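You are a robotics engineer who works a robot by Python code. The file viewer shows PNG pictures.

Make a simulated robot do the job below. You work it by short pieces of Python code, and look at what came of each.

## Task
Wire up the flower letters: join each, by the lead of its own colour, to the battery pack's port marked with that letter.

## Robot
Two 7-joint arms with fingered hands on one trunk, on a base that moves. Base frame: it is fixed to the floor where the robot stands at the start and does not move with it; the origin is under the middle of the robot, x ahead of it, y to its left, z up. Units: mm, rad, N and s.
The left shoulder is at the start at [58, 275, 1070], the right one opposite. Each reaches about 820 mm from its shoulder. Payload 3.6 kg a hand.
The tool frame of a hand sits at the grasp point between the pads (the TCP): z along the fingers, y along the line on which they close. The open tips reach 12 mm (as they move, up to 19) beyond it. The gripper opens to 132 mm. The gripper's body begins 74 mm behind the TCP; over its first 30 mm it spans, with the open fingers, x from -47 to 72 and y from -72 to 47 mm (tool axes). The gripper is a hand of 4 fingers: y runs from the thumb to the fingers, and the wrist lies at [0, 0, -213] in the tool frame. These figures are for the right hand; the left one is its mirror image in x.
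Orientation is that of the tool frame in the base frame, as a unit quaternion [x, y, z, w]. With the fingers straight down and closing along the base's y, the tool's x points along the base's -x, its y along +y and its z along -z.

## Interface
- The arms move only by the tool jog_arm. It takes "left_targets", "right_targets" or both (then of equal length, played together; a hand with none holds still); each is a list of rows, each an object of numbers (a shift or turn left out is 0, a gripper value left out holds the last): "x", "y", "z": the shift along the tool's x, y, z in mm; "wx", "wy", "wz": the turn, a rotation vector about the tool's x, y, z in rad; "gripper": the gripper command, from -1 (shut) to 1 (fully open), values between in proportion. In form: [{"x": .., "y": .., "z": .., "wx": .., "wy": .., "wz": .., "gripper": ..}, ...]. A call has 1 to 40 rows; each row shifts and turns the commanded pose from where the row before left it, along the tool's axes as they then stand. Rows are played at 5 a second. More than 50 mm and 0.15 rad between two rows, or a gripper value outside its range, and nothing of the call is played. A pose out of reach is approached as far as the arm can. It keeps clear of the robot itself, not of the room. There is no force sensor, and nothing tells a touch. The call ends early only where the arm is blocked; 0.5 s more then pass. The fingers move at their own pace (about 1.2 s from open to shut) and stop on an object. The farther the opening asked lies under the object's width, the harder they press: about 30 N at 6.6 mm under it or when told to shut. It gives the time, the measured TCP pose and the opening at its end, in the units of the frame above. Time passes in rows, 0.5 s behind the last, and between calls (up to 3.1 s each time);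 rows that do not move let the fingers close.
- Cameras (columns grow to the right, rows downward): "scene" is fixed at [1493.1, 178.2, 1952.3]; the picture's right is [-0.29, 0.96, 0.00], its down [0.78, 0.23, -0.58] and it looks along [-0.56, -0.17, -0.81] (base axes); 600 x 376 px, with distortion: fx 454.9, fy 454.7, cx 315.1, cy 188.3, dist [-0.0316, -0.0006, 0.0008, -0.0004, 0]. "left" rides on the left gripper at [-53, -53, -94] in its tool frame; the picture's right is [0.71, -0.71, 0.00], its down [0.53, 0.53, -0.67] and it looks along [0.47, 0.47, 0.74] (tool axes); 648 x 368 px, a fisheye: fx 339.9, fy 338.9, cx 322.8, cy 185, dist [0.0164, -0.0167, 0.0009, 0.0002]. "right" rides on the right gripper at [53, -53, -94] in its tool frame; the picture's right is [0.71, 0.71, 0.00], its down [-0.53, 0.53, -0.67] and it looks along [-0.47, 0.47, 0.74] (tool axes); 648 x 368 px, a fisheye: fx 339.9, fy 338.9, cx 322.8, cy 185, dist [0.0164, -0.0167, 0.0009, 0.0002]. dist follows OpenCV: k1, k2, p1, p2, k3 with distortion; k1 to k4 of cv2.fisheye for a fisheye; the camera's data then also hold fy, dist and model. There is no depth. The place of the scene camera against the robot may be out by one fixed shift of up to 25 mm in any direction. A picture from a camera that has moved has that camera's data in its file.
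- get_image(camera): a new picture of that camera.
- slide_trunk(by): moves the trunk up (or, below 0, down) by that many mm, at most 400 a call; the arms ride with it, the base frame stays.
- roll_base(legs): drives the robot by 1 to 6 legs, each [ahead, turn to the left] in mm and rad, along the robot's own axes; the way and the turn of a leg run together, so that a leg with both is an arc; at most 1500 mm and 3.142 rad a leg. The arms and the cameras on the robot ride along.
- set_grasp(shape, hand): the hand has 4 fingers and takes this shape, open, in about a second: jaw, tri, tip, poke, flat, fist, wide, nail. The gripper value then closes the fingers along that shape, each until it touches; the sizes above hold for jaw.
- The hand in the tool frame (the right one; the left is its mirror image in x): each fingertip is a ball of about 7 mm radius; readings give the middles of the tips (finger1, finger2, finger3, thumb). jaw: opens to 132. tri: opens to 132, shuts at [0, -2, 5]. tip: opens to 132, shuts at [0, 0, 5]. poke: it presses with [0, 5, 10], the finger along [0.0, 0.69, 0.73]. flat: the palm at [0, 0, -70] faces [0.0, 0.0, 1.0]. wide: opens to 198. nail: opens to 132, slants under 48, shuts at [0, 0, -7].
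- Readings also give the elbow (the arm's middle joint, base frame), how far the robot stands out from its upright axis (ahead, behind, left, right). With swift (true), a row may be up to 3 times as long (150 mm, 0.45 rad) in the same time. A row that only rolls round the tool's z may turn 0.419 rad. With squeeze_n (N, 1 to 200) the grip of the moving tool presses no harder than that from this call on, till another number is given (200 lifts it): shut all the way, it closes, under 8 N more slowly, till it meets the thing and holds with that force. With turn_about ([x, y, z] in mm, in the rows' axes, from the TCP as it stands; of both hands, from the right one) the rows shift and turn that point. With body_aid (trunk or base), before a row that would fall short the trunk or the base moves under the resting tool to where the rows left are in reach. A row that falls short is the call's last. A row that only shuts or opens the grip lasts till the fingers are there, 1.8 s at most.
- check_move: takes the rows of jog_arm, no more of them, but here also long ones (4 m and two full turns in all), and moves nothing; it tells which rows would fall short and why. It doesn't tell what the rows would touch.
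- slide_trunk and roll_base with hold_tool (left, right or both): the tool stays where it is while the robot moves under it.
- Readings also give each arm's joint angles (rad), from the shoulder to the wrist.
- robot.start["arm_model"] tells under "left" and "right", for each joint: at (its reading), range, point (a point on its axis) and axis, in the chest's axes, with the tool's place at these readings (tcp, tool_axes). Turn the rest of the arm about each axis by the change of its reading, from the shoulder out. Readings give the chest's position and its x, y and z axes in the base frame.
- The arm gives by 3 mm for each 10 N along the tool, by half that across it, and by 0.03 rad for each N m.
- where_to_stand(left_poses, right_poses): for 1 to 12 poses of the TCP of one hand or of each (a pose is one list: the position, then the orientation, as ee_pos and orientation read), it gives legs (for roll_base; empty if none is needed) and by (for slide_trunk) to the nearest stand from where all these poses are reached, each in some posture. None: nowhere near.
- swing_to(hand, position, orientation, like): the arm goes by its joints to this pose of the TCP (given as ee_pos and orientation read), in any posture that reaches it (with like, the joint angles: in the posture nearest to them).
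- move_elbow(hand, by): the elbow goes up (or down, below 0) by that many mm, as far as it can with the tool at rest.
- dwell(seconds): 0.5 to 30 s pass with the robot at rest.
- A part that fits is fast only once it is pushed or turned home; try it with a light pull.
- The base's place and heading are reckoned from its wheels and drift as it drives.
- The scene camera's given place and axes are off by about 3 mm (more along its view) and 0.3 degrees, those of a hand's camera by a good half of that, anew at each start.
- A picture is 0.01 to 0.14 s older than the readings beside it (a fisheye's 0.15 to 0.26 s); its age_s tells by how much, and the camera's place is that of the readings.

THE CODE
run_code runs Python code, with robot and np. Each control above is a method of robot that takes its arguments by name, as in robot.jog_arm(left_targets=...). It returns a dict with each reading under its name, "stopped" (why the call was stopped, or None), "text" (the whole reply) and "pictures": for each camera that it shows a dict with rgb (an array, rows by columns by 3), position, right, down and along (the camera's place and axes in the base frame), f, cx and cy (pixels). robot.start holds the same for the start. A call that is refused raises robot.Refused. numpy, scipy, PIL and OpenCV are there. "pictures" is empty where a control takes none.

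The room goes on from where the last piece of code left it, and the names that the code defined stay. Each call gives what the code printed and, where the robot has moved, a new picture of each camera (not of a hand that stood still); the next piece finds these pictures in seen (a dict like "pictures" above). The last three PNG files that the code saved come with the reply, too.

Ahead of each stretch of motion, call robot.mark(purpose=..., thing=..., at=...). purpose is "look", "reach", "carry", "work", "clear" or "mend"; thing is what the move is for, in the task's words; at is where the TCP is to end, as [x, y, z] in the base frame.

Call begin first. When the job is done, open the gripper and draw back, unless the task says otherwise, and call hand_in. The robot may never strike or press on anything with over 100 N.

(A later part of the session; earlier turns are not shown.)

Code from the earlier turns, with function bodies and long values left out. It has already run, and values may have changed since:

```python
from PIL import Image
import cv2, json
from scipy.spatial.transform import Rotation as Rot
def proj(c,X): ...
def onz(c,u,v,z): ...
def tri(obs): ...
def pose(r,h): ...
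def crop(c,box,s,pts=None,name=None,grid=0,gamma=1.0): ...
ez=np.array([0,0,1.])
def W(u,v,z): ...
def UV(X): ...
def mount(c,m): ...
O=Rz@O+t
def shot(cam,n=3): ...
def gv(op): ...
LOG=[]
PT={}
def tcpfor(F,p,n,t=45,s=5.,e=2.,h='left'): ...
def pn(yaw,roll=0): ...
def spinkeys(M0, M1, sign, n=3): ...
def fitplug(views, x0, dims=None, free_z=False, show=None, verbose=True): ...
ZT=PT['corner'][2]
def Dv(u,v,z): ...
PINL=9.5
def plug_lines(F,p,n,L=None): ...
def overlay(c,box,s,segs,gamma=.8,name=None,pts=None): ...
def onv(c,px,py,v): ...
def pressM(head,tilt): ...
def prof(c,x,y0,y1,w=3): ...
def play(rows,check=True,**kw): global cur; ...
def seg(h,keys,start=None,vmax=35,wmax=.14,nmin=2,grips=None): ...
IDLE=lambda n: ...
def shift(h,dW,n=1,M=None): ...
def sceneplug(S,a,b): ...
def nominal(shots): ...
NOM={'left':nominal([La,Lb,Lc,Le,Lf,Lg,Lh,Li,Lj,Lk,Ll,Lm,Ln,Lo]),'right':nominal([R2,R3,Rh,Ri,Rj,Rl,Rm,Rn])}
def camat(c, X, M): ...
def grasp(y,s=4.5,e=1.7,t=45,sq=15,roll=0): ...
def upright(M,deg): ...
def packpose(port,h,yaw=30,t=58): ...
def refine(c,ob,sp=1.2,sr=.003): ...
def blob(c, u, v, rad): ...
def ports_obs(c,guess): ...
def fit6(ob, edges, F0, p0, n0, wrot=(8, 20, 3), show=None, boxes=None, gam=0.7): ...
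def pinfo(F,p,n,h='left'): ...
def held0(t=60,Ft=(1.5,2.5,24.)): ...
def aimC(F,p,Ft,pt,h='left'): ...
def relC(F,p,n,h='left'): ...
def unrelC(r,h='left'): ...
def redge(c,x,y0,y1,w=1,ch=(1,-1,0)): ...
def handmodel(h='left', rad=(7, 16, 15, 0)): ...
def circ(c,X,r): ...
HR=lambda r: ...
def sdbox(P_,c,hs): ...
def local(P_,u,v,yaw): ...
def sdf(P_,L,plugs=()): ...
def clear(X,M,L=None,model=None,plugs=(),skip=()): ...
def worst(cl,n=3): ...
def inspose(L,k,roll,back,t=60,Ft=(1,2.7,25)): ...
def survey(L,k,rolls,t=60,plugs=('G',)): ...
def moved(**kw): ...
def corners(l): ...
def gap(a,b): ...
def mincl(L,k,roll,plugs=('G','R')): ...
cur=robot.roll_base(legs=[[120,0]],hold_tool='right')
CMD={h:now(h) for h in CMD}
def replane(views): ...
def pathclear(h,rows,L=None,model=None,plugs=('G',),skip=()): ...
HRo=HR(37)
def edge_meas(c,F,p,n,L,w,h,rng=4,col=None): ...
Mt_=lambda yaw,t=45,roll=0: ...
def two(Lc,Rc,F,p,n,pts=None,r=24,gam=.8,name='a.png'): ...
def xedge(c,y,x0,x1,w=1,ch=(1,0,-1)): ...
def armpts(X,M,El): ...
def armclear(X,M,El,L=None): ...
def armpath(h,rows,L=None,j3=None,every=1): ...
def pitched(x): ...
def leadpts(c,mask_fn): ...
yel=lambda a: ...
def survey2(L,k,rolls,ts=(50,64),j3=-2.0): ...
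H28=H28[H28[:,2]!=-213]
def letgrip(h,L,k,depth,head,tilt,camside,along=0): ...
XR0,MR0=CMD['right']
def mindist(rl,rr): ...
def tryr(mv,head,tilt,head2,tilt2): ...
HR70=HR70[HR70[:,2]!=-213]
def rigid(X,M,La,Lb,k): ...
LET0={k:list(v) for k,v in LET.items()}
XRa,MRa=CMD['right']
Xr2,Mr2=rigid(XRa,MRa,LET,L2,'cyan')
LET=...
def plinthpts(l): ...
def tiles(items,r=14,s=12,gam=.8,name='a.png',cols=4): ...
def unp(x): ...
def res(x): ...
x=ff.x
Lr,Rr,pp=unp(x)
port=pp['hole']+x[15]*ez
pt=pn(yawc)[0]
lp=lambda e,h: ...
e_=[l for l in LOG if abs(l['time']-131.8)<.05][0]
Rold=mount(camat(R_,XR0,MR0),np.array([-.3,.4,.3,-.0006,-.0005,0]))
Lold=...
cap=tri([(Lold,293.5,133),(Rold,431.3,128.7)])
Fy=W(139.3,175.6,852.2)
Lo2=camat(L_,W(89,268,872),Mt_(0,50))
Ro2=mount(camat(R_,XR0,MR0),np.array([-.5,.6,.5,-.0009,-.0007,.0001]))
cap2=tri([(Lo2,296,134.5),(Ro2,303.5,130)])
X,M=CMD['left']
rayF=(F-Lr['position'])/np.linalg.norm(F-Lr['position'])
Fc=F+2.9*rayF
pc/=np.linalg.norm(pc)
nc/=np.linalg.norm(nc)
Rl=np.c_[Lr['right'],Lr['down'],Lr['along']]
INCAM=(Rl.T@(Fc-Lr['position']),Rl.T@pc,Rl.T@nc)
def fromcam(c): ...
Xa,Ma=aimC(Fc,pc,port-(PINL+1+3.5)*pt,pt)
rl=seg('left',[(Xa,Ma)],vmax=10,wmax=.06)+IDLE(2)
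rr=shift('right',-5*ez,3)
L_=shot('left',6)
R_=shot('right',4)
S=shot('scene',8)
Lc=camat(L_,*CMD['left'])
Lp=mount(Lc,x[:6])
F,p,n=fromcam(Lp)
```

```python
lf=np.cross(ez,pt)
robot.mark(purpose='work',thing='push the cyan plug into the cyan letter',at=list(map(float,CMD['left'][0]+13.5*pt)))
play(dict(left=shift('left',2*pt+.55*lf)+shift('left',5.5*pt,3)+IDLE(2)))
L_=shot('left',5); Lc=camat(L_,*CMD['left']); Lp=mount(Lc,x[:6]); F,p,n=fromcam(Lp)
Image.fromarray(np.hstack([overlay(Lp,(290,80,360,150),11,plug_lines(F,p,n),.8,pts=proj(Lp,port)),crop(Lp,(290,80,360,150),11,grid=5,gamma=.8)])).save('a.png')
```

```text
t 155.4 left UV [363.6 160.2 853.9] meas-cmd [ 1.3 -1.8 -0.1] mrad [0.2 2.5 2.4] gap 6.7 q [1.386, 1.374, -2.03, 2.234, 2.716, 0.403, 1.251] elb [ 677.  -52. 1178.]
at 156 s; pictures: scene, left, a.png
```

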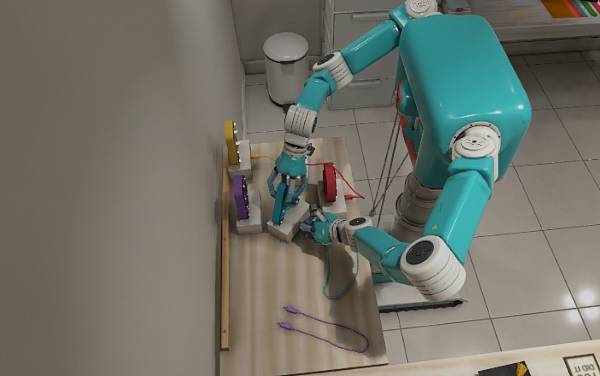

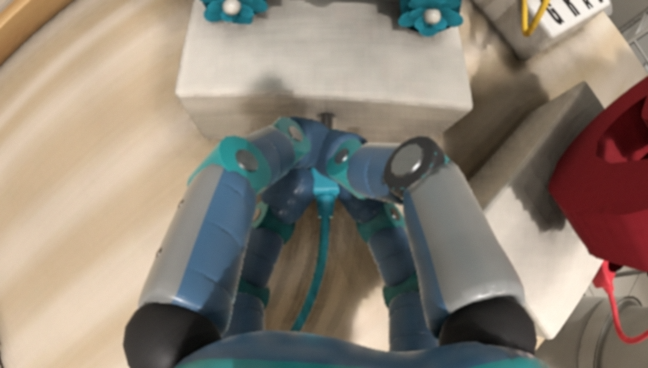

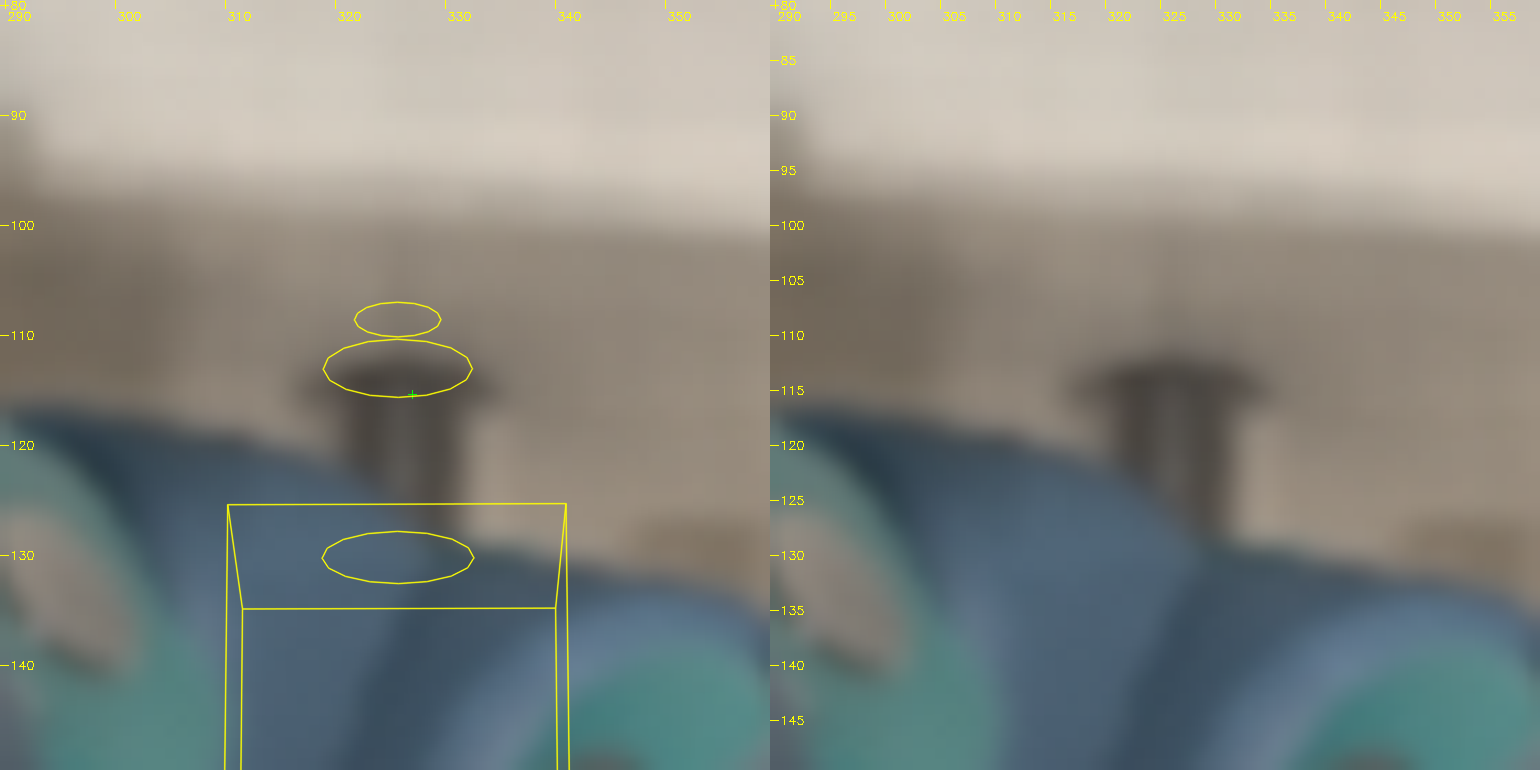

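```python
print(cur['left_fingertips'])
R_=shot('right',4); S=shot('scene',10)
Image.fromarray(np.hstack([crop(Lr,(285,100,365,235),7,grid=10,gamma=.7),crop(Lp,(285,100,365,235),7,grid=10,gamma=.7),cv2.resize(crop(R_,(380,0,560,120),5,gamma=.7),(900,600))[:,:700][np.minimum(np.arange(945),599)]])).save('a.png')
crop(S,(285,205,330,250),20,grid=5,gamma=.7,name='b.png')
```

```text
[[-6.9, 0.3, 5.8], [-0.4, 14.4, 3.2], [14.2, -0.1, 3.8], [0.0, -1.3, 3.1]]
at 156 s; pictures: a.png, b.png
```

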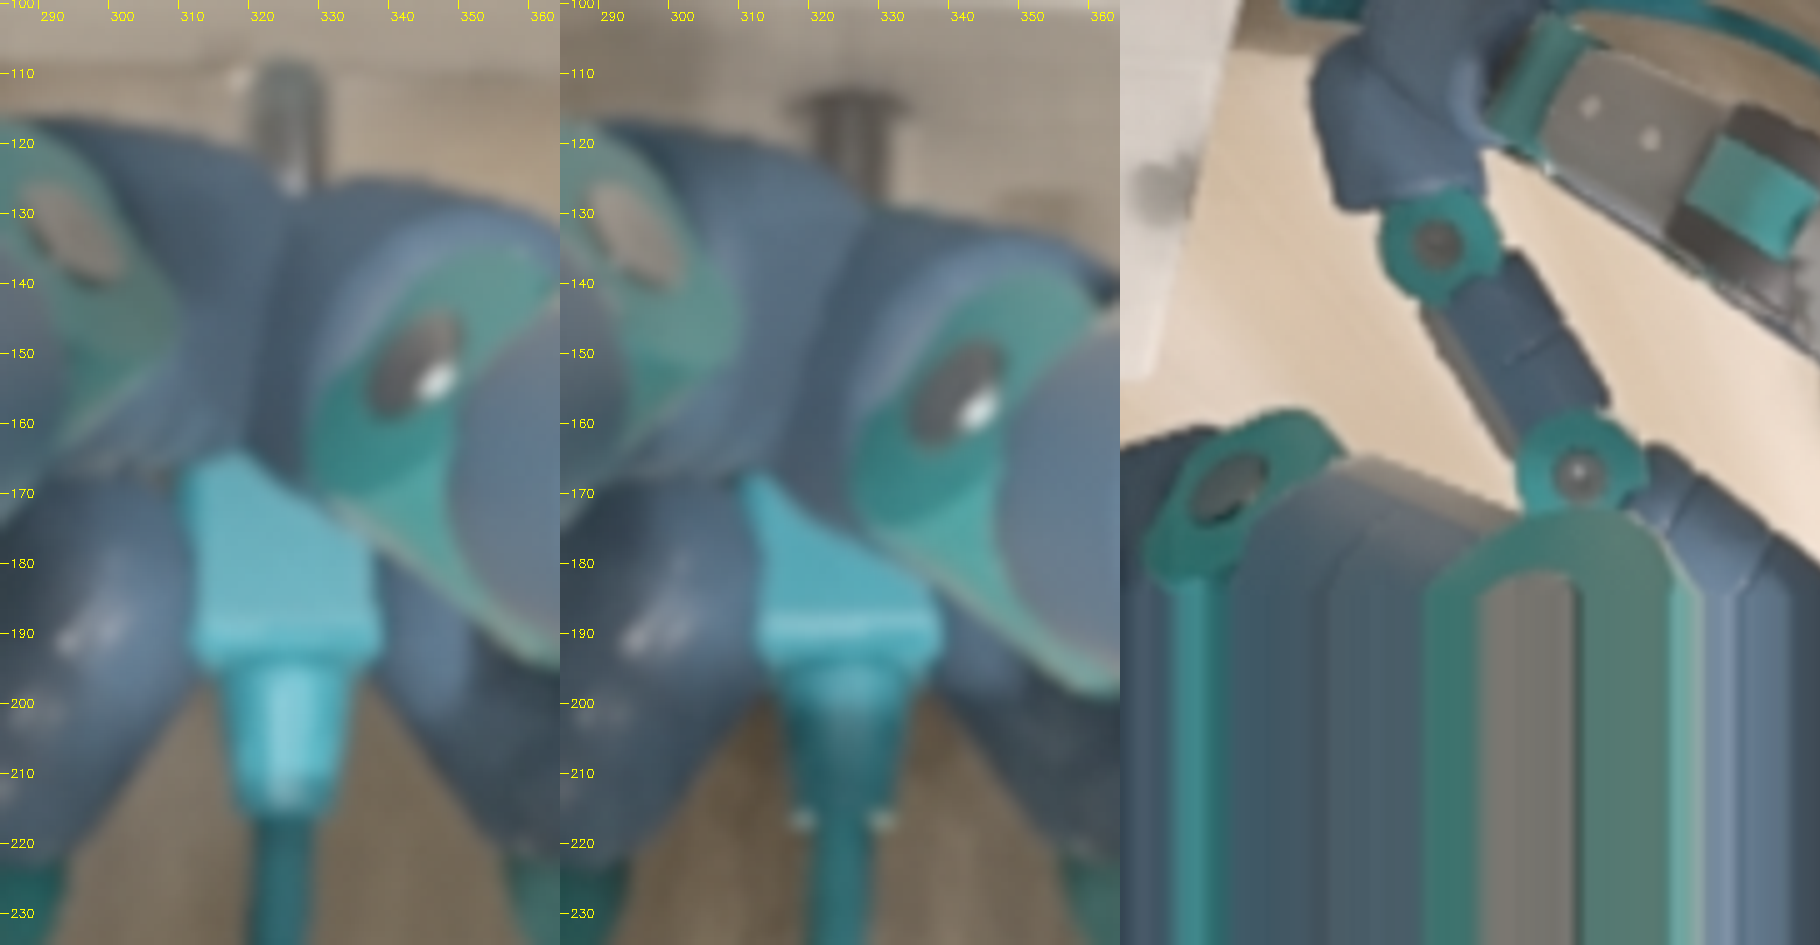

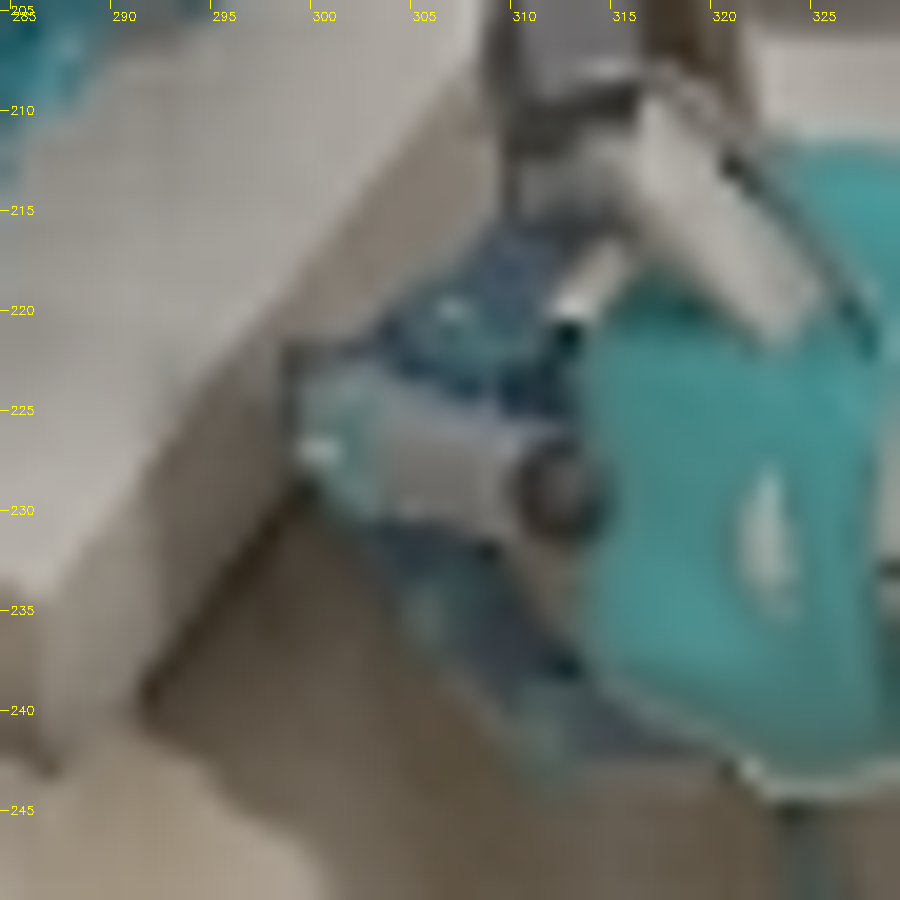

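```python
X0,M0=CMD['left']; R=Rot.from_rotvec(-lf*np.radians(4.5)).as_matrix(); print(UV(O+R@pt))
X1=port+R@(X0-port)+1.0*pt; M1=R@M0; print(UV(O+X1-X0))
rl=seg('left',[(X1,M1)],vmax=2,wmax=.04)+shift('left',7*pt,3,M1)+shift('left',5*pt,3,M1)+IDLE(2)
play(dict(left=rl,right=shift('right',-1.5*ez)))
L_=shot('left',5); Lc=camat(L_,*CMD['left']); Lp=mount(Lc,x[:6]); R_=shot('right',4); print(cur['left_fingertips'])
Image.fromarray(np.hstack([crop(Lp,(285,90,365,235),7,grid=10,gamma=.7),crop(R_,(360,0,505,145),7,gamma=.7,grid=10)])).save('a.png')
tiles([(Lp,proj(Lp,pp[k])[0]) for k in ('TL','TR')],r=24,s=10,name='b.png',cols=2)
```

```text
[-0.6  0.8  0.1]
[ 0.1 -0.1 -2. ]
t 158.1 left UV [357.2 168.5 851.8] meas-cmd [ 2.3 -2.7 -0.2] mrad [ 2.9  1.  -0.3] gap 6.4 q [1.255, 1.36, -1.913, 2.203, 2.573, 0.422, 1.325] elb [ 676.  -55. 1157.]
t 158.1 right UV [313.5 213.2 944.5] meas-cmd [-1.7 -0.5  7.8] mrad [-3.6 -3.8 -3.9] gap 37.4 q [1.354, -0.11, -0.799, 1.103, -2.292, 1.428, 2.714] elb [ -25.   45. 1061.]
[[-6.9, 0.3, 5.8], [-0.4, 14.4, 3.2], [13.7, 0.0, 3.5], [0.6, -0.4, 3.2]]
at 158 s; pictures: scene, left, a.png, b.png
```

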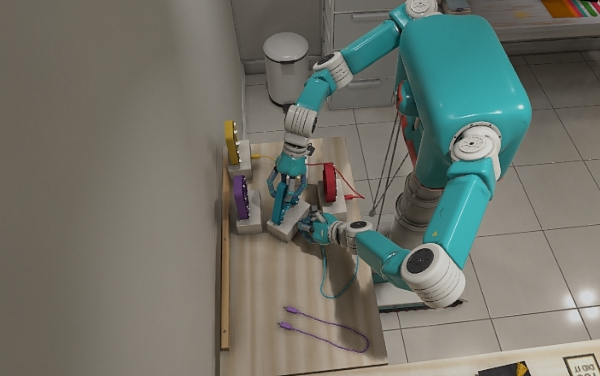

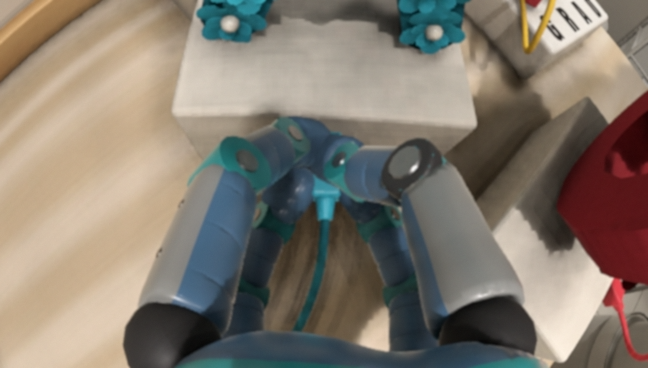

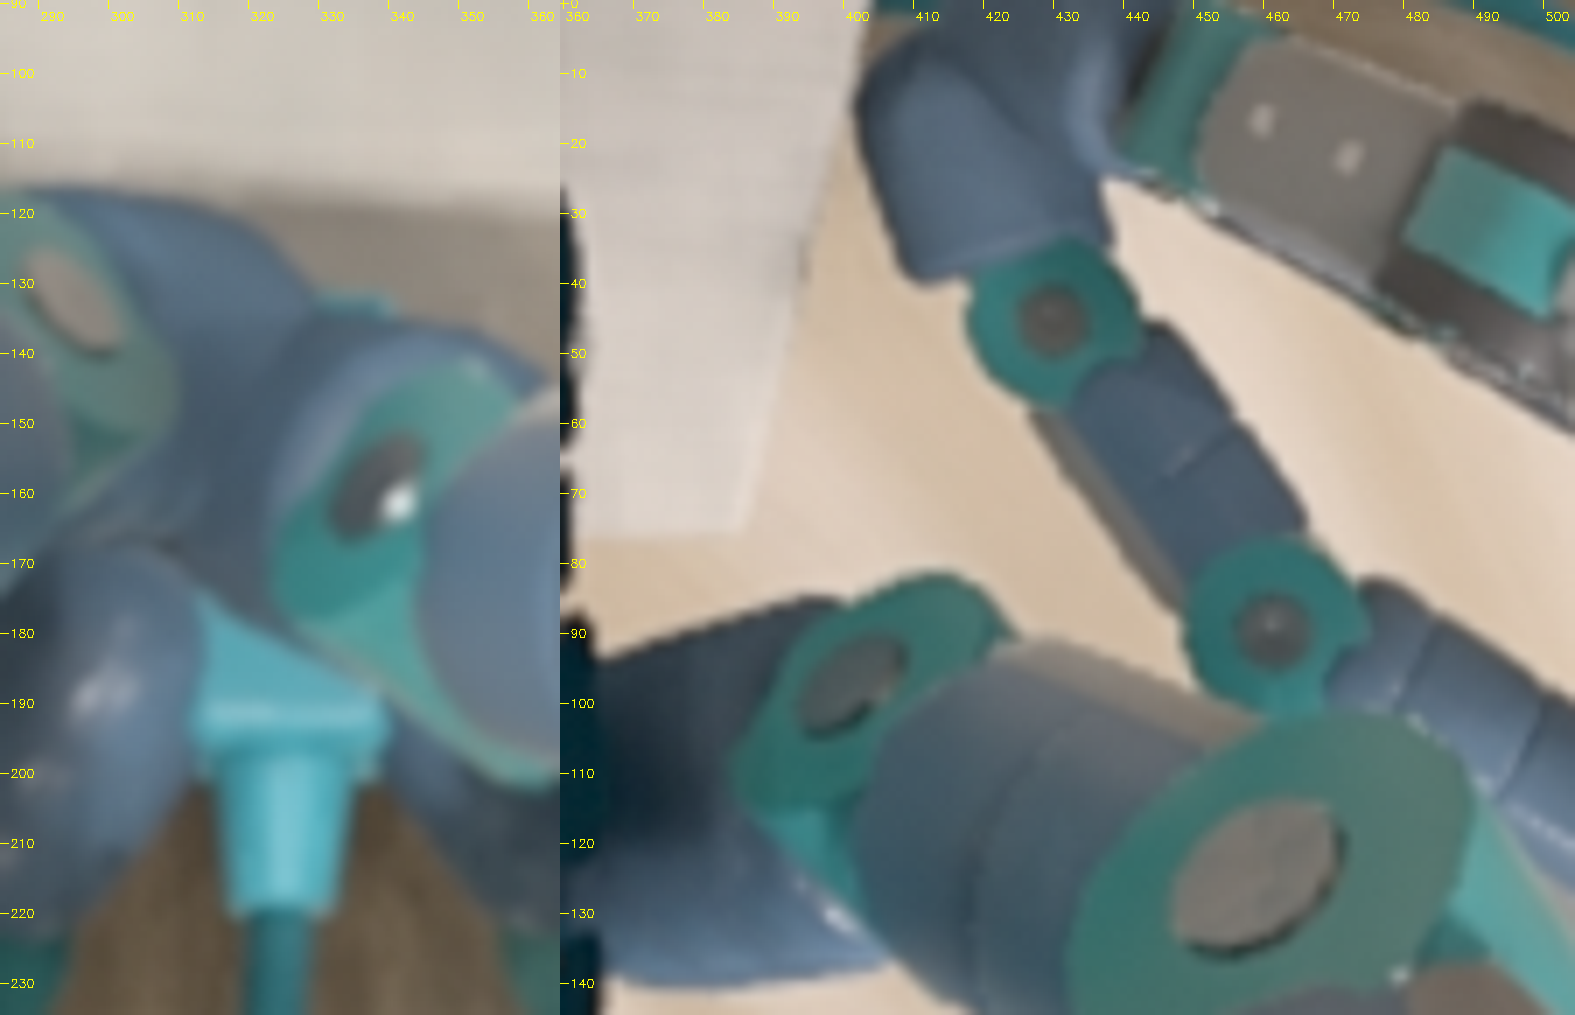

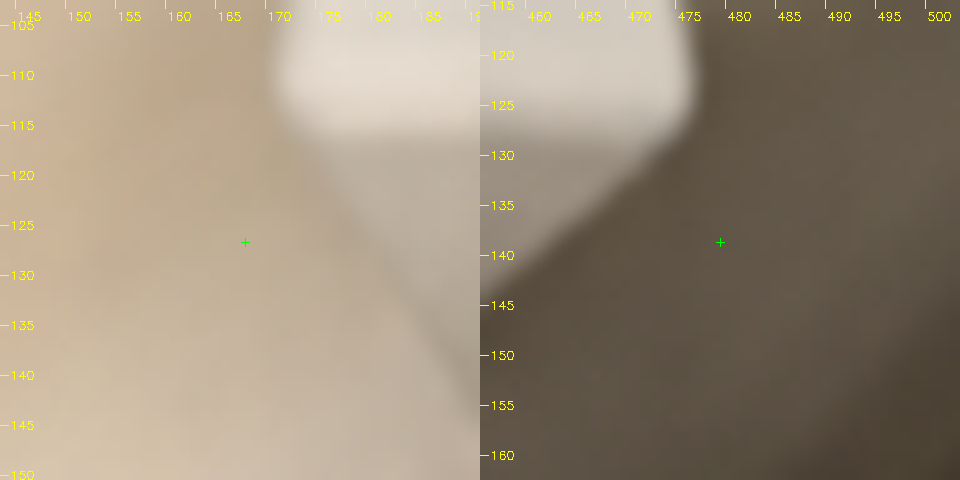

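```python
L0=L_
play(dict(left=shift('left',3*pt,2)+IDLE(2),right=IDLE(1)))
L_=shot('left',5); R_=shot('right',4); print(cur['left_fingertips'])
for c in (L0,L_): print(redge(c,335,127,137,1,(-1,1,0)),redge(c,335,112,126,2,(1,1,1)))
Image.fromarray(np.hstack([crop(L0,(305,105,365,225),8,grid=10,gamma=.7),crop(L_,(305,105,365,225),8,grid=10,gamma=.7),crop(R_,(360,0,460,120),8,gamma=.7,grid=10)])).save('a.png')
```

```text
t 159.4 left UV [355.9 168.5 850.7] meas-cmd [ 2.8 -5.  -1.3] mrad [ 3.6 -1.4  0.7] gap 6.4 q [1.272, 1.346, -1.939, 2.196, 2.557, 0.435, 1.347] elb [ 674.  -51. 1160.]
t 159.4 right UV [313.5 216.2 943.7] meas-cmd [-1.7  2.5  7. ] mrad [-6.4 -1.6 -6.5] gap 37.4 q [1.351, -0.108, -0.801, 1.103, -2.293, 1.426, 2.712] elb [ -24.   43. 1060.]
[[-6.9, 0.3, 5.8], [-0.4, 14.4, 3.2], [13.7, 0.0, 3.5], [0.6, -0.4, 3.2]]
131.22 117.42
131.3 117.45
at 159 s; pictures: scene, a.png
```

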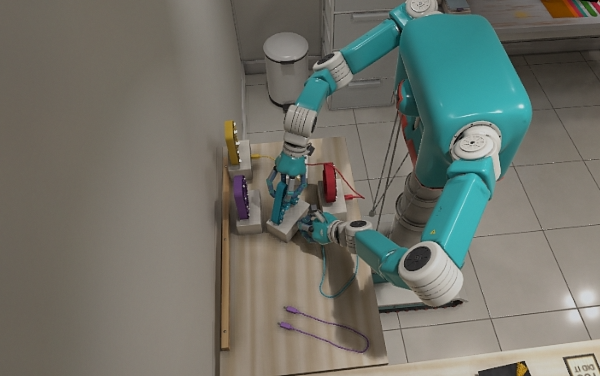

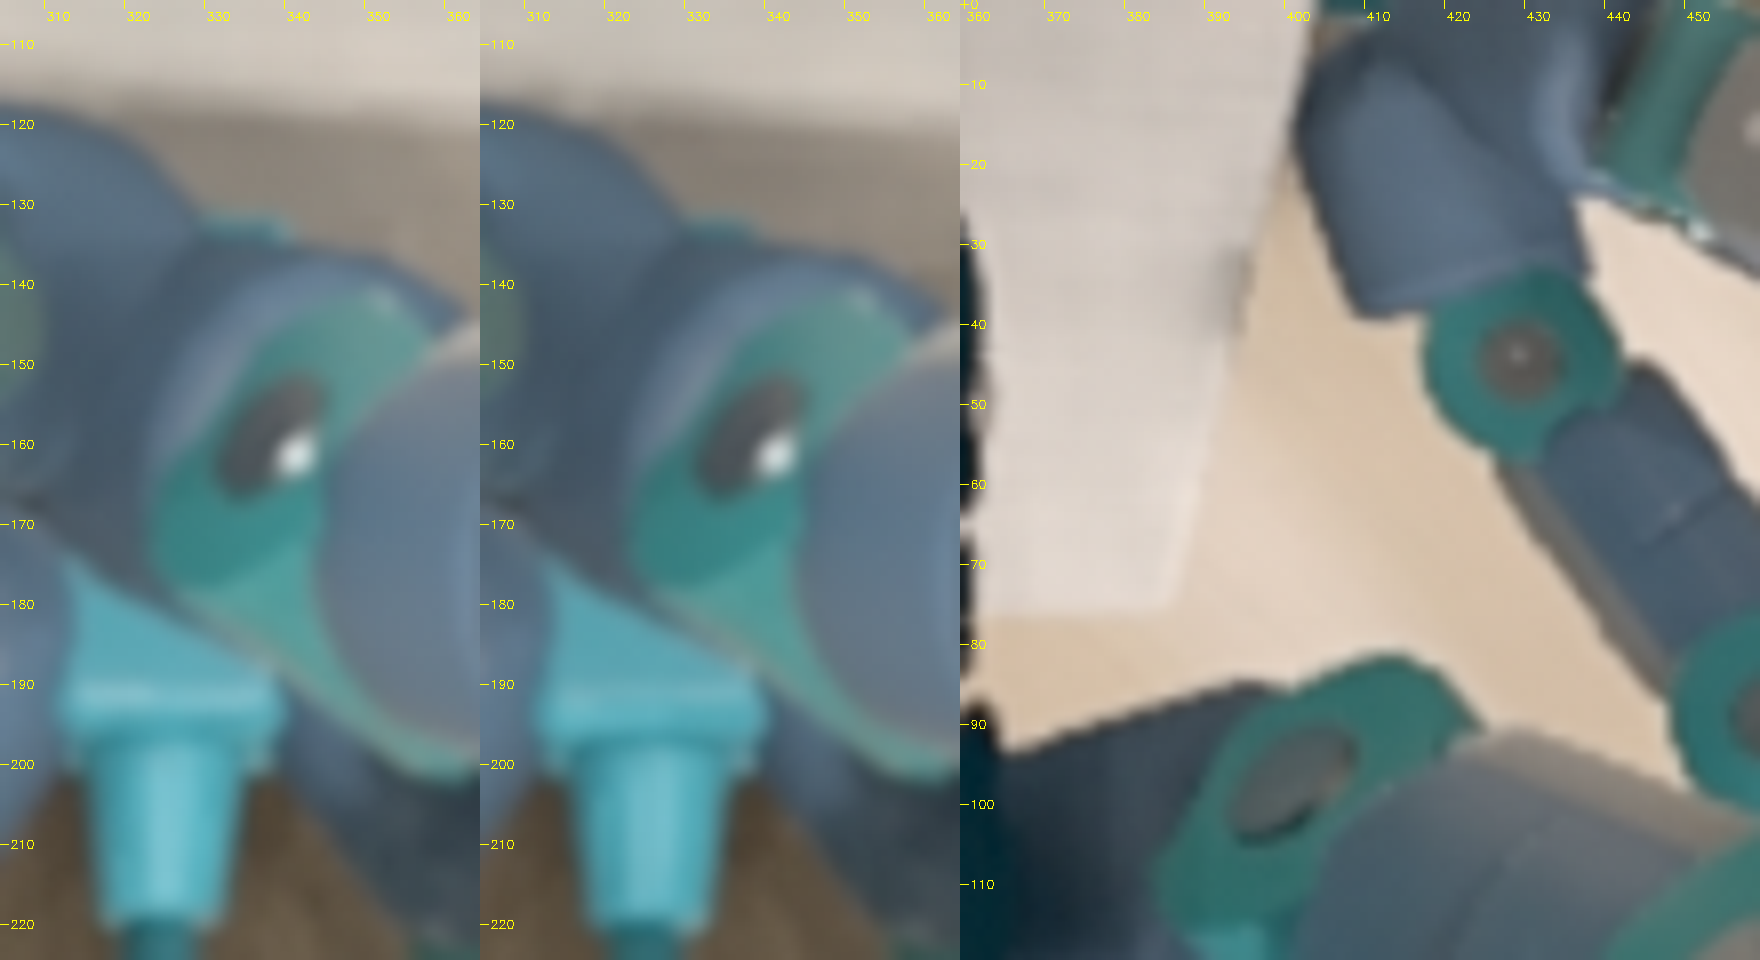

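```python
robot.mark(purpose='work',thing='light pull on the cyan plug in the cyan letter',at=list(map(float,CMD['left'][0]-8*pt)))
play(dict(left=shift('left',-8.5*pt,4)+IDLE(2)))
L_=shot('left',5); print(cur['left_fingertips'])
for c in (L_,): print(redge(c,335,122,134,1,(-1,1,0)),redge(c,335,106,120,2,(1,1,1)))
crop(L_,(305,100,365,225),8,grid=10,gamma=.7,name='a.png')
```

```text
t 161.1 left UV [357.4 168.8 850.7] meas-cmd [-1.   1.9 -1.3] mrad [-3.8 -0.6 -0.4] gap 6.7 q [1.255, 1.358, -1.927, 2.203, 2.534, 0.435, 1.356] elb [ 678.  -53. 1158.]
[[-6.9, 0.3, 5.8], [-0.4, 14.4, 3.2], [13.9, -0.9, 4.4], [0.2, -0.7, 1.6]]
128.95 112.62
at 161 s; pictures: scene, a.png
```

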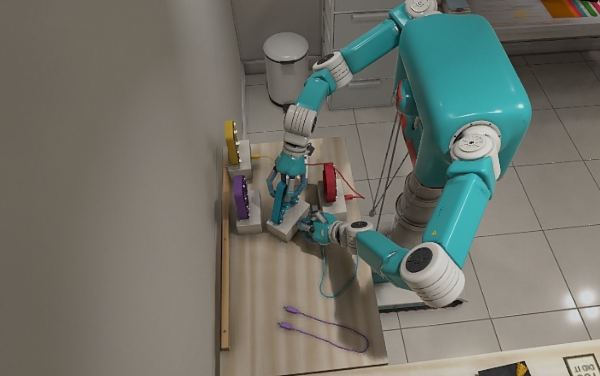

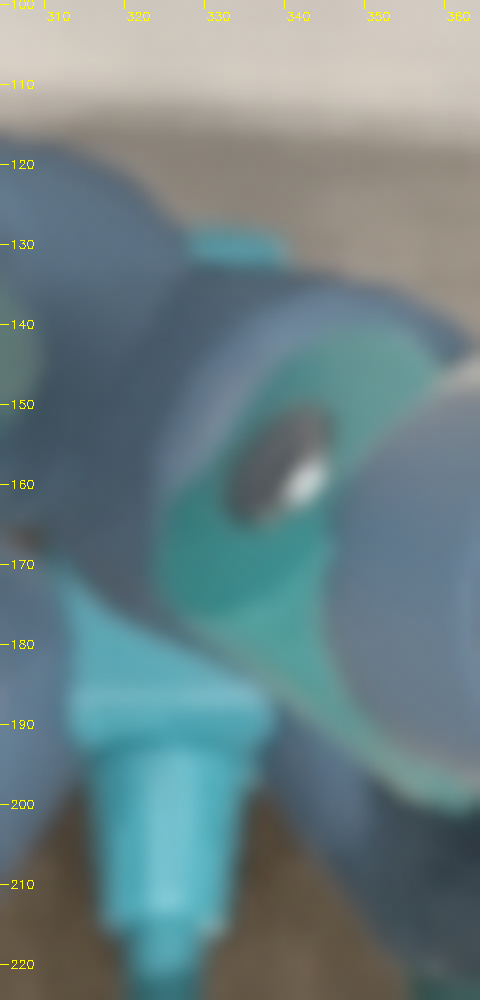

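```python
f,yw=np.array([378.5,28.]),-94.
Xg,Mg=tcpfor(W(*f,ZT+5.5),*pn(yw),s=5,e=1.7); Xp=Xg-8*Mg[:,2]+24*ez
X0,M0=CMD['left']; X0=X0+2.5*pt; sk_=spinkeys(M0,Mg,0)
r0=shift('left',2.5*pt)+[dict(gripper=gv(28))]
rl=seg('left',[(X0-14*pt+26*ez,M0),(W(415,85,895),sk_(.5)),(Xp+Dv(6,4,20),sk_(.95)),(Xp,Mg)],start=(X0,M0),vmax=25,wmax=.11,grips={4:gv(36)})+IDLE(2)
Lf=dict(LET0); LETs=LET; LET=LET0; Lf=moved(cyan=(7,3,-4)); LET=LETs
Xr3,Mr3=rigid(XRa,MRa,LET0,Lf,'cyan'); XR1,MR1=CMD['right']; up=(Xr2+7*ez-XR1)
rr=shift('right',up,4)+seg('right',[(Xr3+7*ez,Mr3)],start=(XR1+up,MR1),vmax=8,wmax=.07)+shift('right',-7.5*ez,3,Mr3)
print(up,len(rl),len(rr)); pathclear('left',r0+rl,model=H28,skip=('cyan plinth',)); pathclear('left',r0+rl,L=Lf,model=H28); armpath('left',r0+rl); mindist(r0+rl,IDLE(2)+rr)
if play(dict(left=r0+rl,right=IDLE(2)+rr),check='only'):
    robot.mark(purpose='clear',thing='cyan plug in the cyan letter',at=list(map(float,X0-14*pt+26*ez)))
    play(dict(left=r0),check=False)
    robot.mark(purpose='reach',thing='second plug of the cyan lead; the right hand sets the cyan letter back',at=list(map(float,Xp)))
    play(dict(left=rl,right=rr),check=False); LET=Lf
    L_=shot('left',5); R_=shot('right',3); S=shot('scene',5)
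    crop(S,(220,130,400,330),4,name='b.png',gamma=.8); crop(L_,(280,80,380,220),6,gamma=.8,grid=10,name='a.png')
```

```text
[ 0.   0.  14.5] 15 14
left 17 [(14.9, 'red plinth', 'row', 0, 'sph', 44), (25.6, 'table', 'row', 0, 'sph', 22), (25.7, 'cyan', 'row', 0, 'sph', 51), (30.7, 'red', 'row', 4, 'sph', 61)]
left 17 [(0.1, 'cyan plinth', 'row', 0, 'sph', 0), (14.9, 'cyan', 'row', 0, 'sph', 0), (14.9, 'red plinth', 'row', 0, 'sph', 44), (25.6, 'table', 'row', 0, 'sph', 22)]
arm [(105.9, 'red', 0), (105.9, 'red', 1)] q min [ 1.3  1.4 -1.9  2.2  2.5 -0.5  0.7] max [ 1.4  1.7 -1.9  2.3  2.7  0.4  1.4]
hands apart [29, 29, 29, 30, 44, 63, 82, 94, 103, 110, 116, 122, 127, 132, 134, 133, 133]
ok 17
t 162.6 left UV [356.2 169.6 853.3] meas-cmd [-0.6  0.8  1.3] mrad [-2.1 -2.4 -1.8] gap 28.9 q [1.262, 1.356, -1.93, 2.199, 2.541, 0.433, 1.353] elb [ 674.  -53. 1159.]
t 166.1 left UV [398.1  30.8 847.7] meas-cmd [-0.8  1.4 -2.3] mrad [-2.8  1.8  0.5] gap 36.1 q [1.061, 1.607, -1.639, 2.182, 2.361, -0.576, 0.787] elb [ 707. -129. 1178.]
t 166.1 right UV [302.3 207.  945. ] meas-cmd [-2.3  0.1  1.3] mrad [-3.6  0.6  2.2] gap 37.4 q [1.339, -0.059, -0.782, 1.11, -2.126, 1.426, 2.356] elb [ -37.   49. 1061.]
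at 166 s; pictures: scene, right, left, b.png, a.png
```

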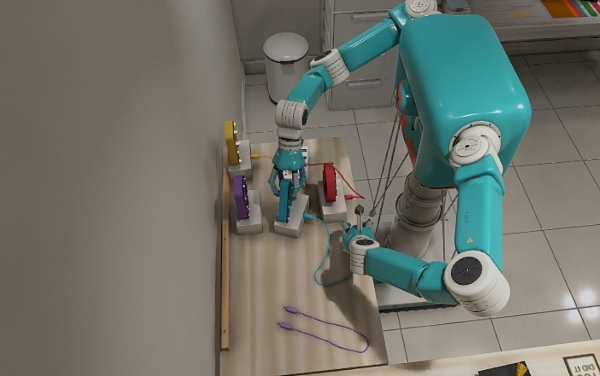

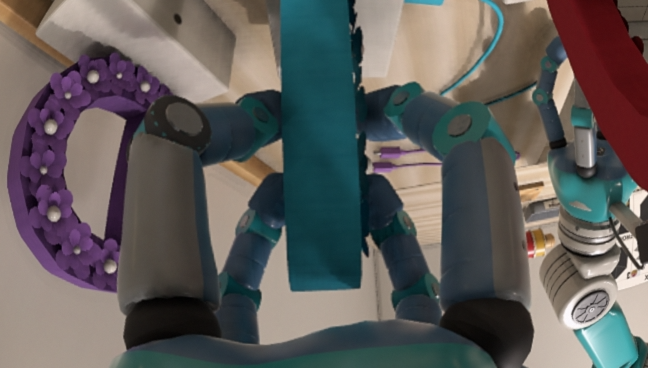

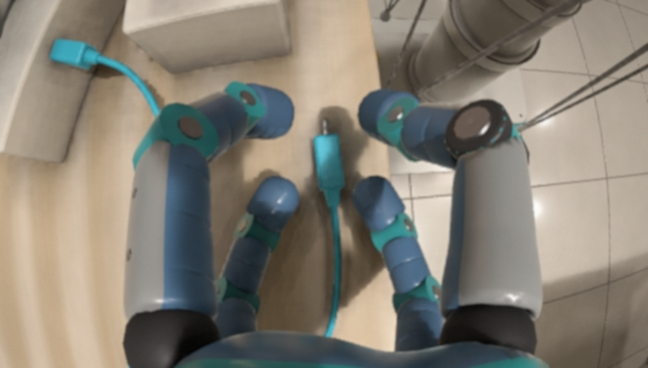

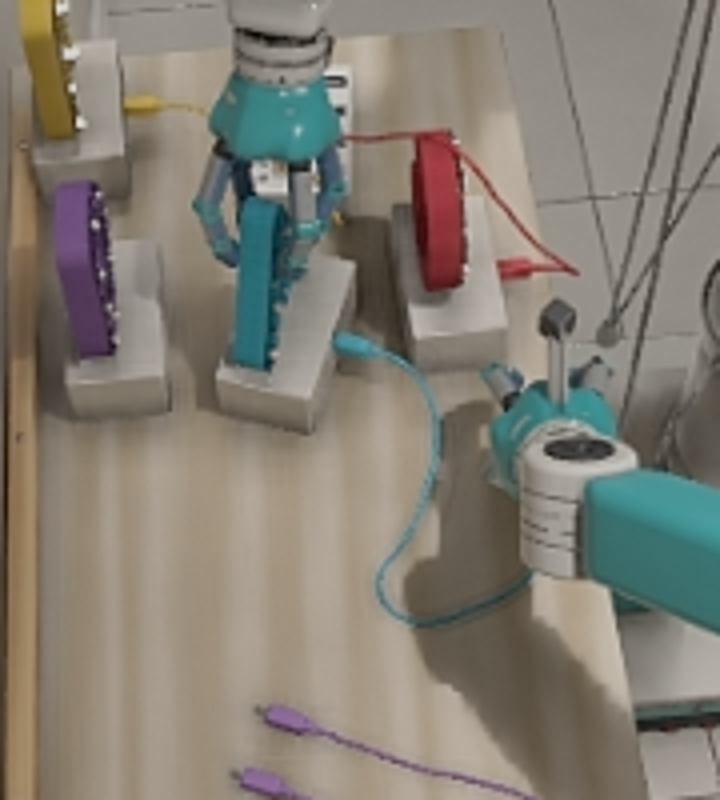

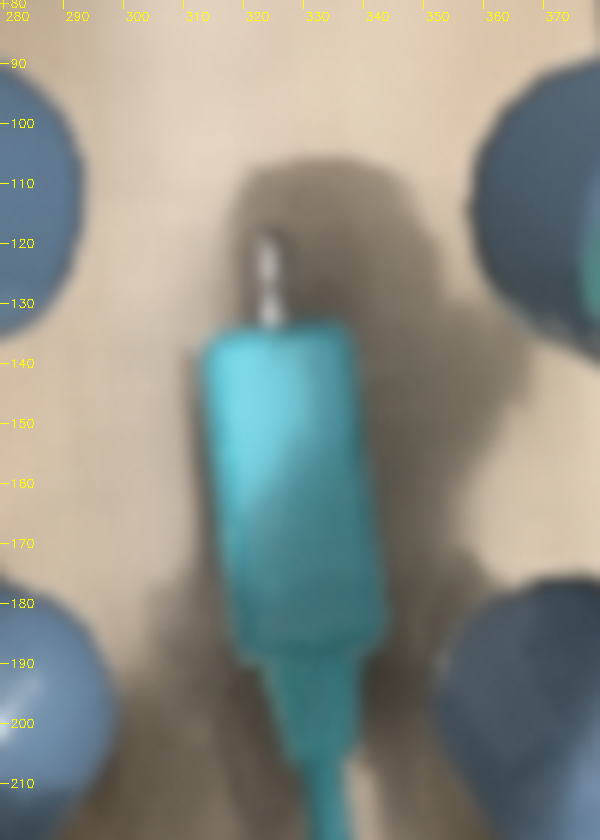

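```python
Lc=camat(L_,*CMD['left'])
a_=UV(onz(Lc,325.7,133.7,ZT+11)); b_=UV(onz(Lc,331,187.5,ZT+11)); print(a_,b_,np.linalg.norm(a_-b_)); yw2=np.degrees(np.arctan2(*(a_-b_)[:2]))
y=fitplug([Lc],[a_[0],a_[1],yw2,ZT+5.5])
Image.fromarray(np.hstack([overlay(Lc,(295,105,365,215),9,plug_lines(W(y[0],y[1],y[3]),*pn(y[2])),.7),crop(Lc,(295,105,365,215),9,grid=10,gamma=.7),crop(Lc,(35,20,105,130),9,grid=10,gamma=.7)])).save('a.png')
```

```text
[379.9  28.1 811.4] [405.3  27.3 811.4] 25.377554141163714
fit [380.1  28.4 -87.1 805.9] rms px 0.26 [43]
at 166 s; pictures: a.png
```

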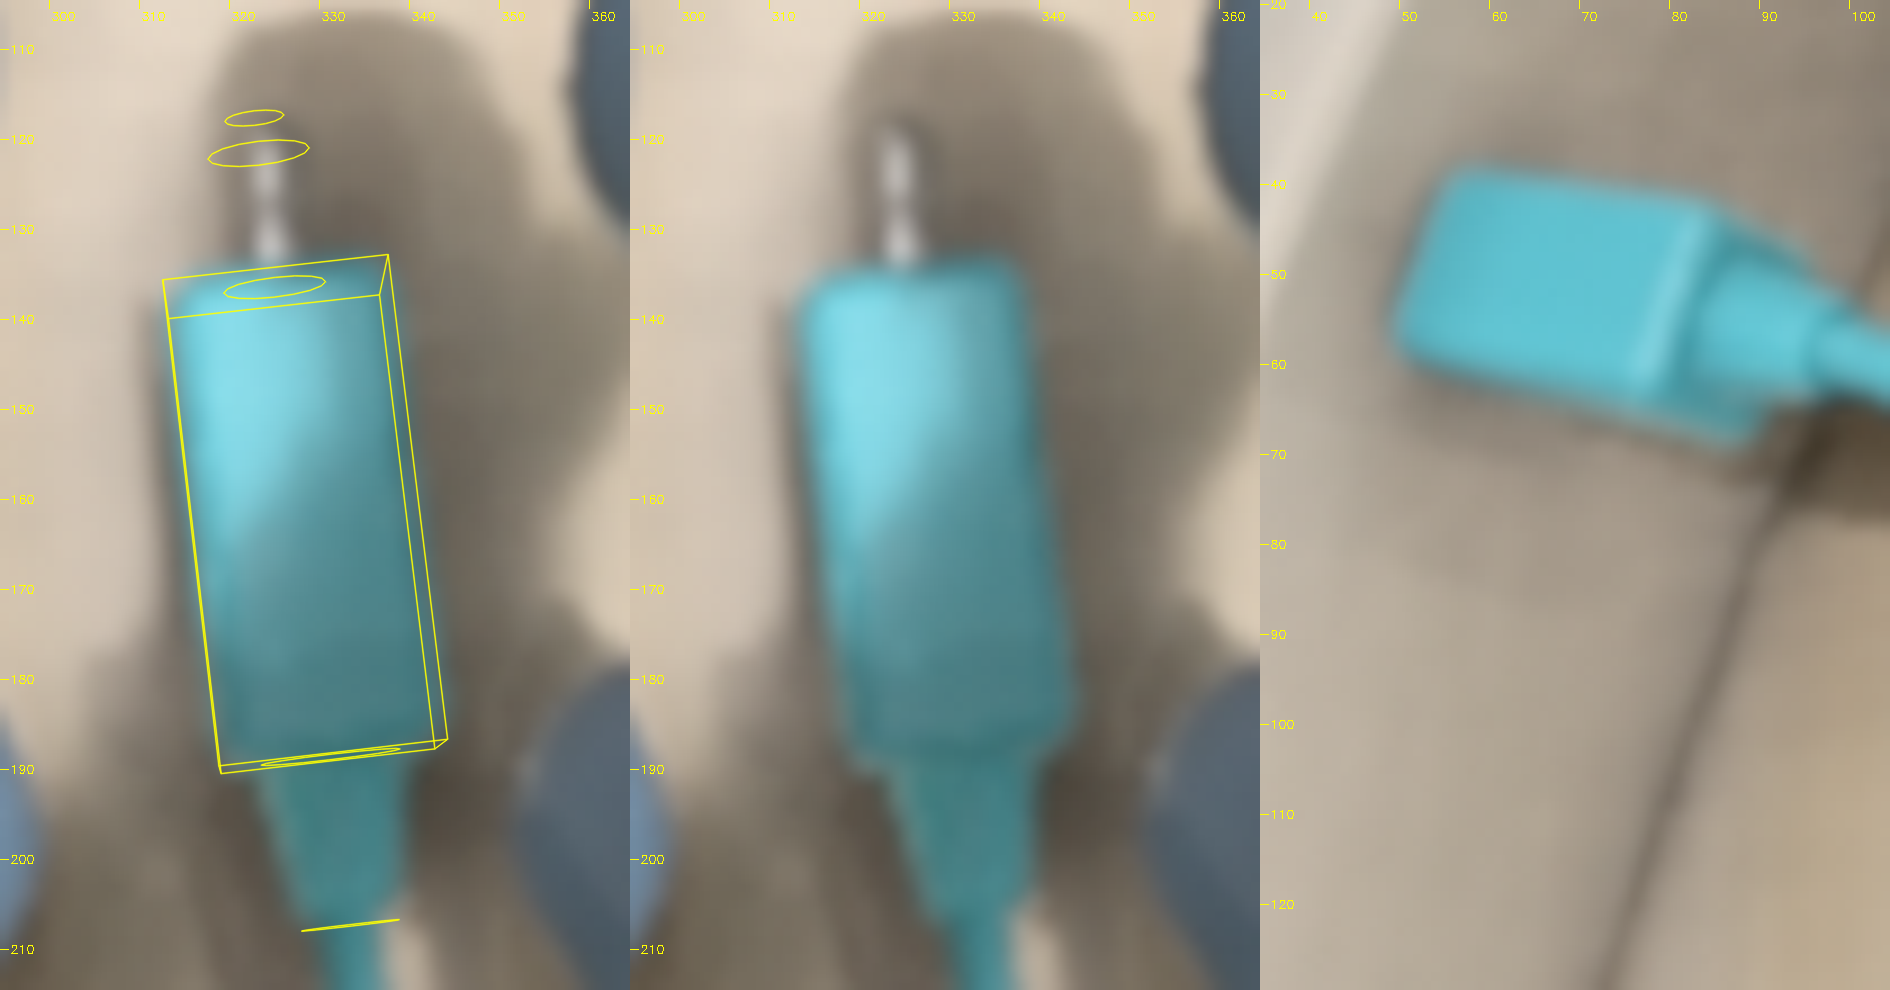

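```python
Xg,Mg=tcpfor(W(y[0],y[1],y[3]),*pn(y[2]),t=45,s=4.3,e=1.7); Xg=Xg-.4*np.cross(ez,pn(y[2])[0])
X1=Xg+3.5*ez
rl=IDLE(3)+seg('left',[(X1+12*ez,Mg),(X1,Mg)],vmax=7,wmax=.06,grips={3:gv(29)})+shift('left',-3.5*ez,1,Mg)+IDLE(1)+[dict(gripper=-1.)]+IDLE(3)
XR1,MR1=CMD['right']; sr_=spinkeys(MR1,MR0,0)
rr=[dict(gripper=gv(70))]+IDLE(1)+seg('right',[(XR1-60*MR1[:,2],MR1),(W(150,200,1045),sr_(.3)),(W(10,225,1005),sr_(.7)),(XR0,MR0)],vmax=40,grips={5:1.})
pathclear('right',rr,model=HR70); pathclear('right',rr[:7]+rr[7:],model=HRo,skip=('cyan',)); print(len(rl),len(rr))
robot.mark(purpose='reach',thing='second plug of the cyan lead',at=list(map(float,Xg)))
play(dict(left=rl,right=rr+IDLE(1)))
L_=shot('left',3); R_=shot('right',3); S=shot('scene',5); print(cur['left_fingertips'])
Image.fromarray(np.hstack([crop(L_,(270,80,390,230),6,grid=10,gamma=.8),crop(R_,(230,20,530,320),3,gamma=.8)])).save('a.png'); crop(S,(220,110,400,330),4,name='b.png',gamma=.8)
```

```text
right 15 [(6.4, 'cyan', 'row', 2, 'sph', 17), (42.6, 'red', 'row', 3, 'sph', 10), (55.7, 'purple', 'row', 0, 'sph', 44), (64.5, 'cyan plinth', 'row', 0, 'sph', 51)]
right 15 [(43.5, 'red', 'row', 3, 'sph', 10), (56.5, 'purple', 'row', 0, 'sph', 44), (66.1, 'cyan plinth', 'row', 0, 'sph', 51), (76.4, 'yellow', 'row', 12, 'sph', 39)]
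15 15
t 170.6 left UV [394.6  25.8 818.5] meas-cmd [-1.  -1.4 -1.8] mrad [1.2 1.6 1.1] gap 6.2 q [0.988, 1.574, -1.674, 2.189, 2.325, -0.408, 0.831] elb [ 709. -126. 1161.]
t 170.6 right UV [-32.6 240.8 918.5] meas-cmd [-1.8 -1.3  0.2] mrad [-2.1 -2.3 -6.1] gap 131.6 q [0.752, 0.604, -0.316, 1.539, -1.67, 1.529, 1.478] elb [-290.  -17.  970.]
[[-7.3, 0.5, 5.1], [0.4, 13.6, 5.2], [14.7, -0.5, 4.4], [0.8, -6.1, 5.3]]
at 171 s; pictures: scene, right, left, a.png, b.png
```

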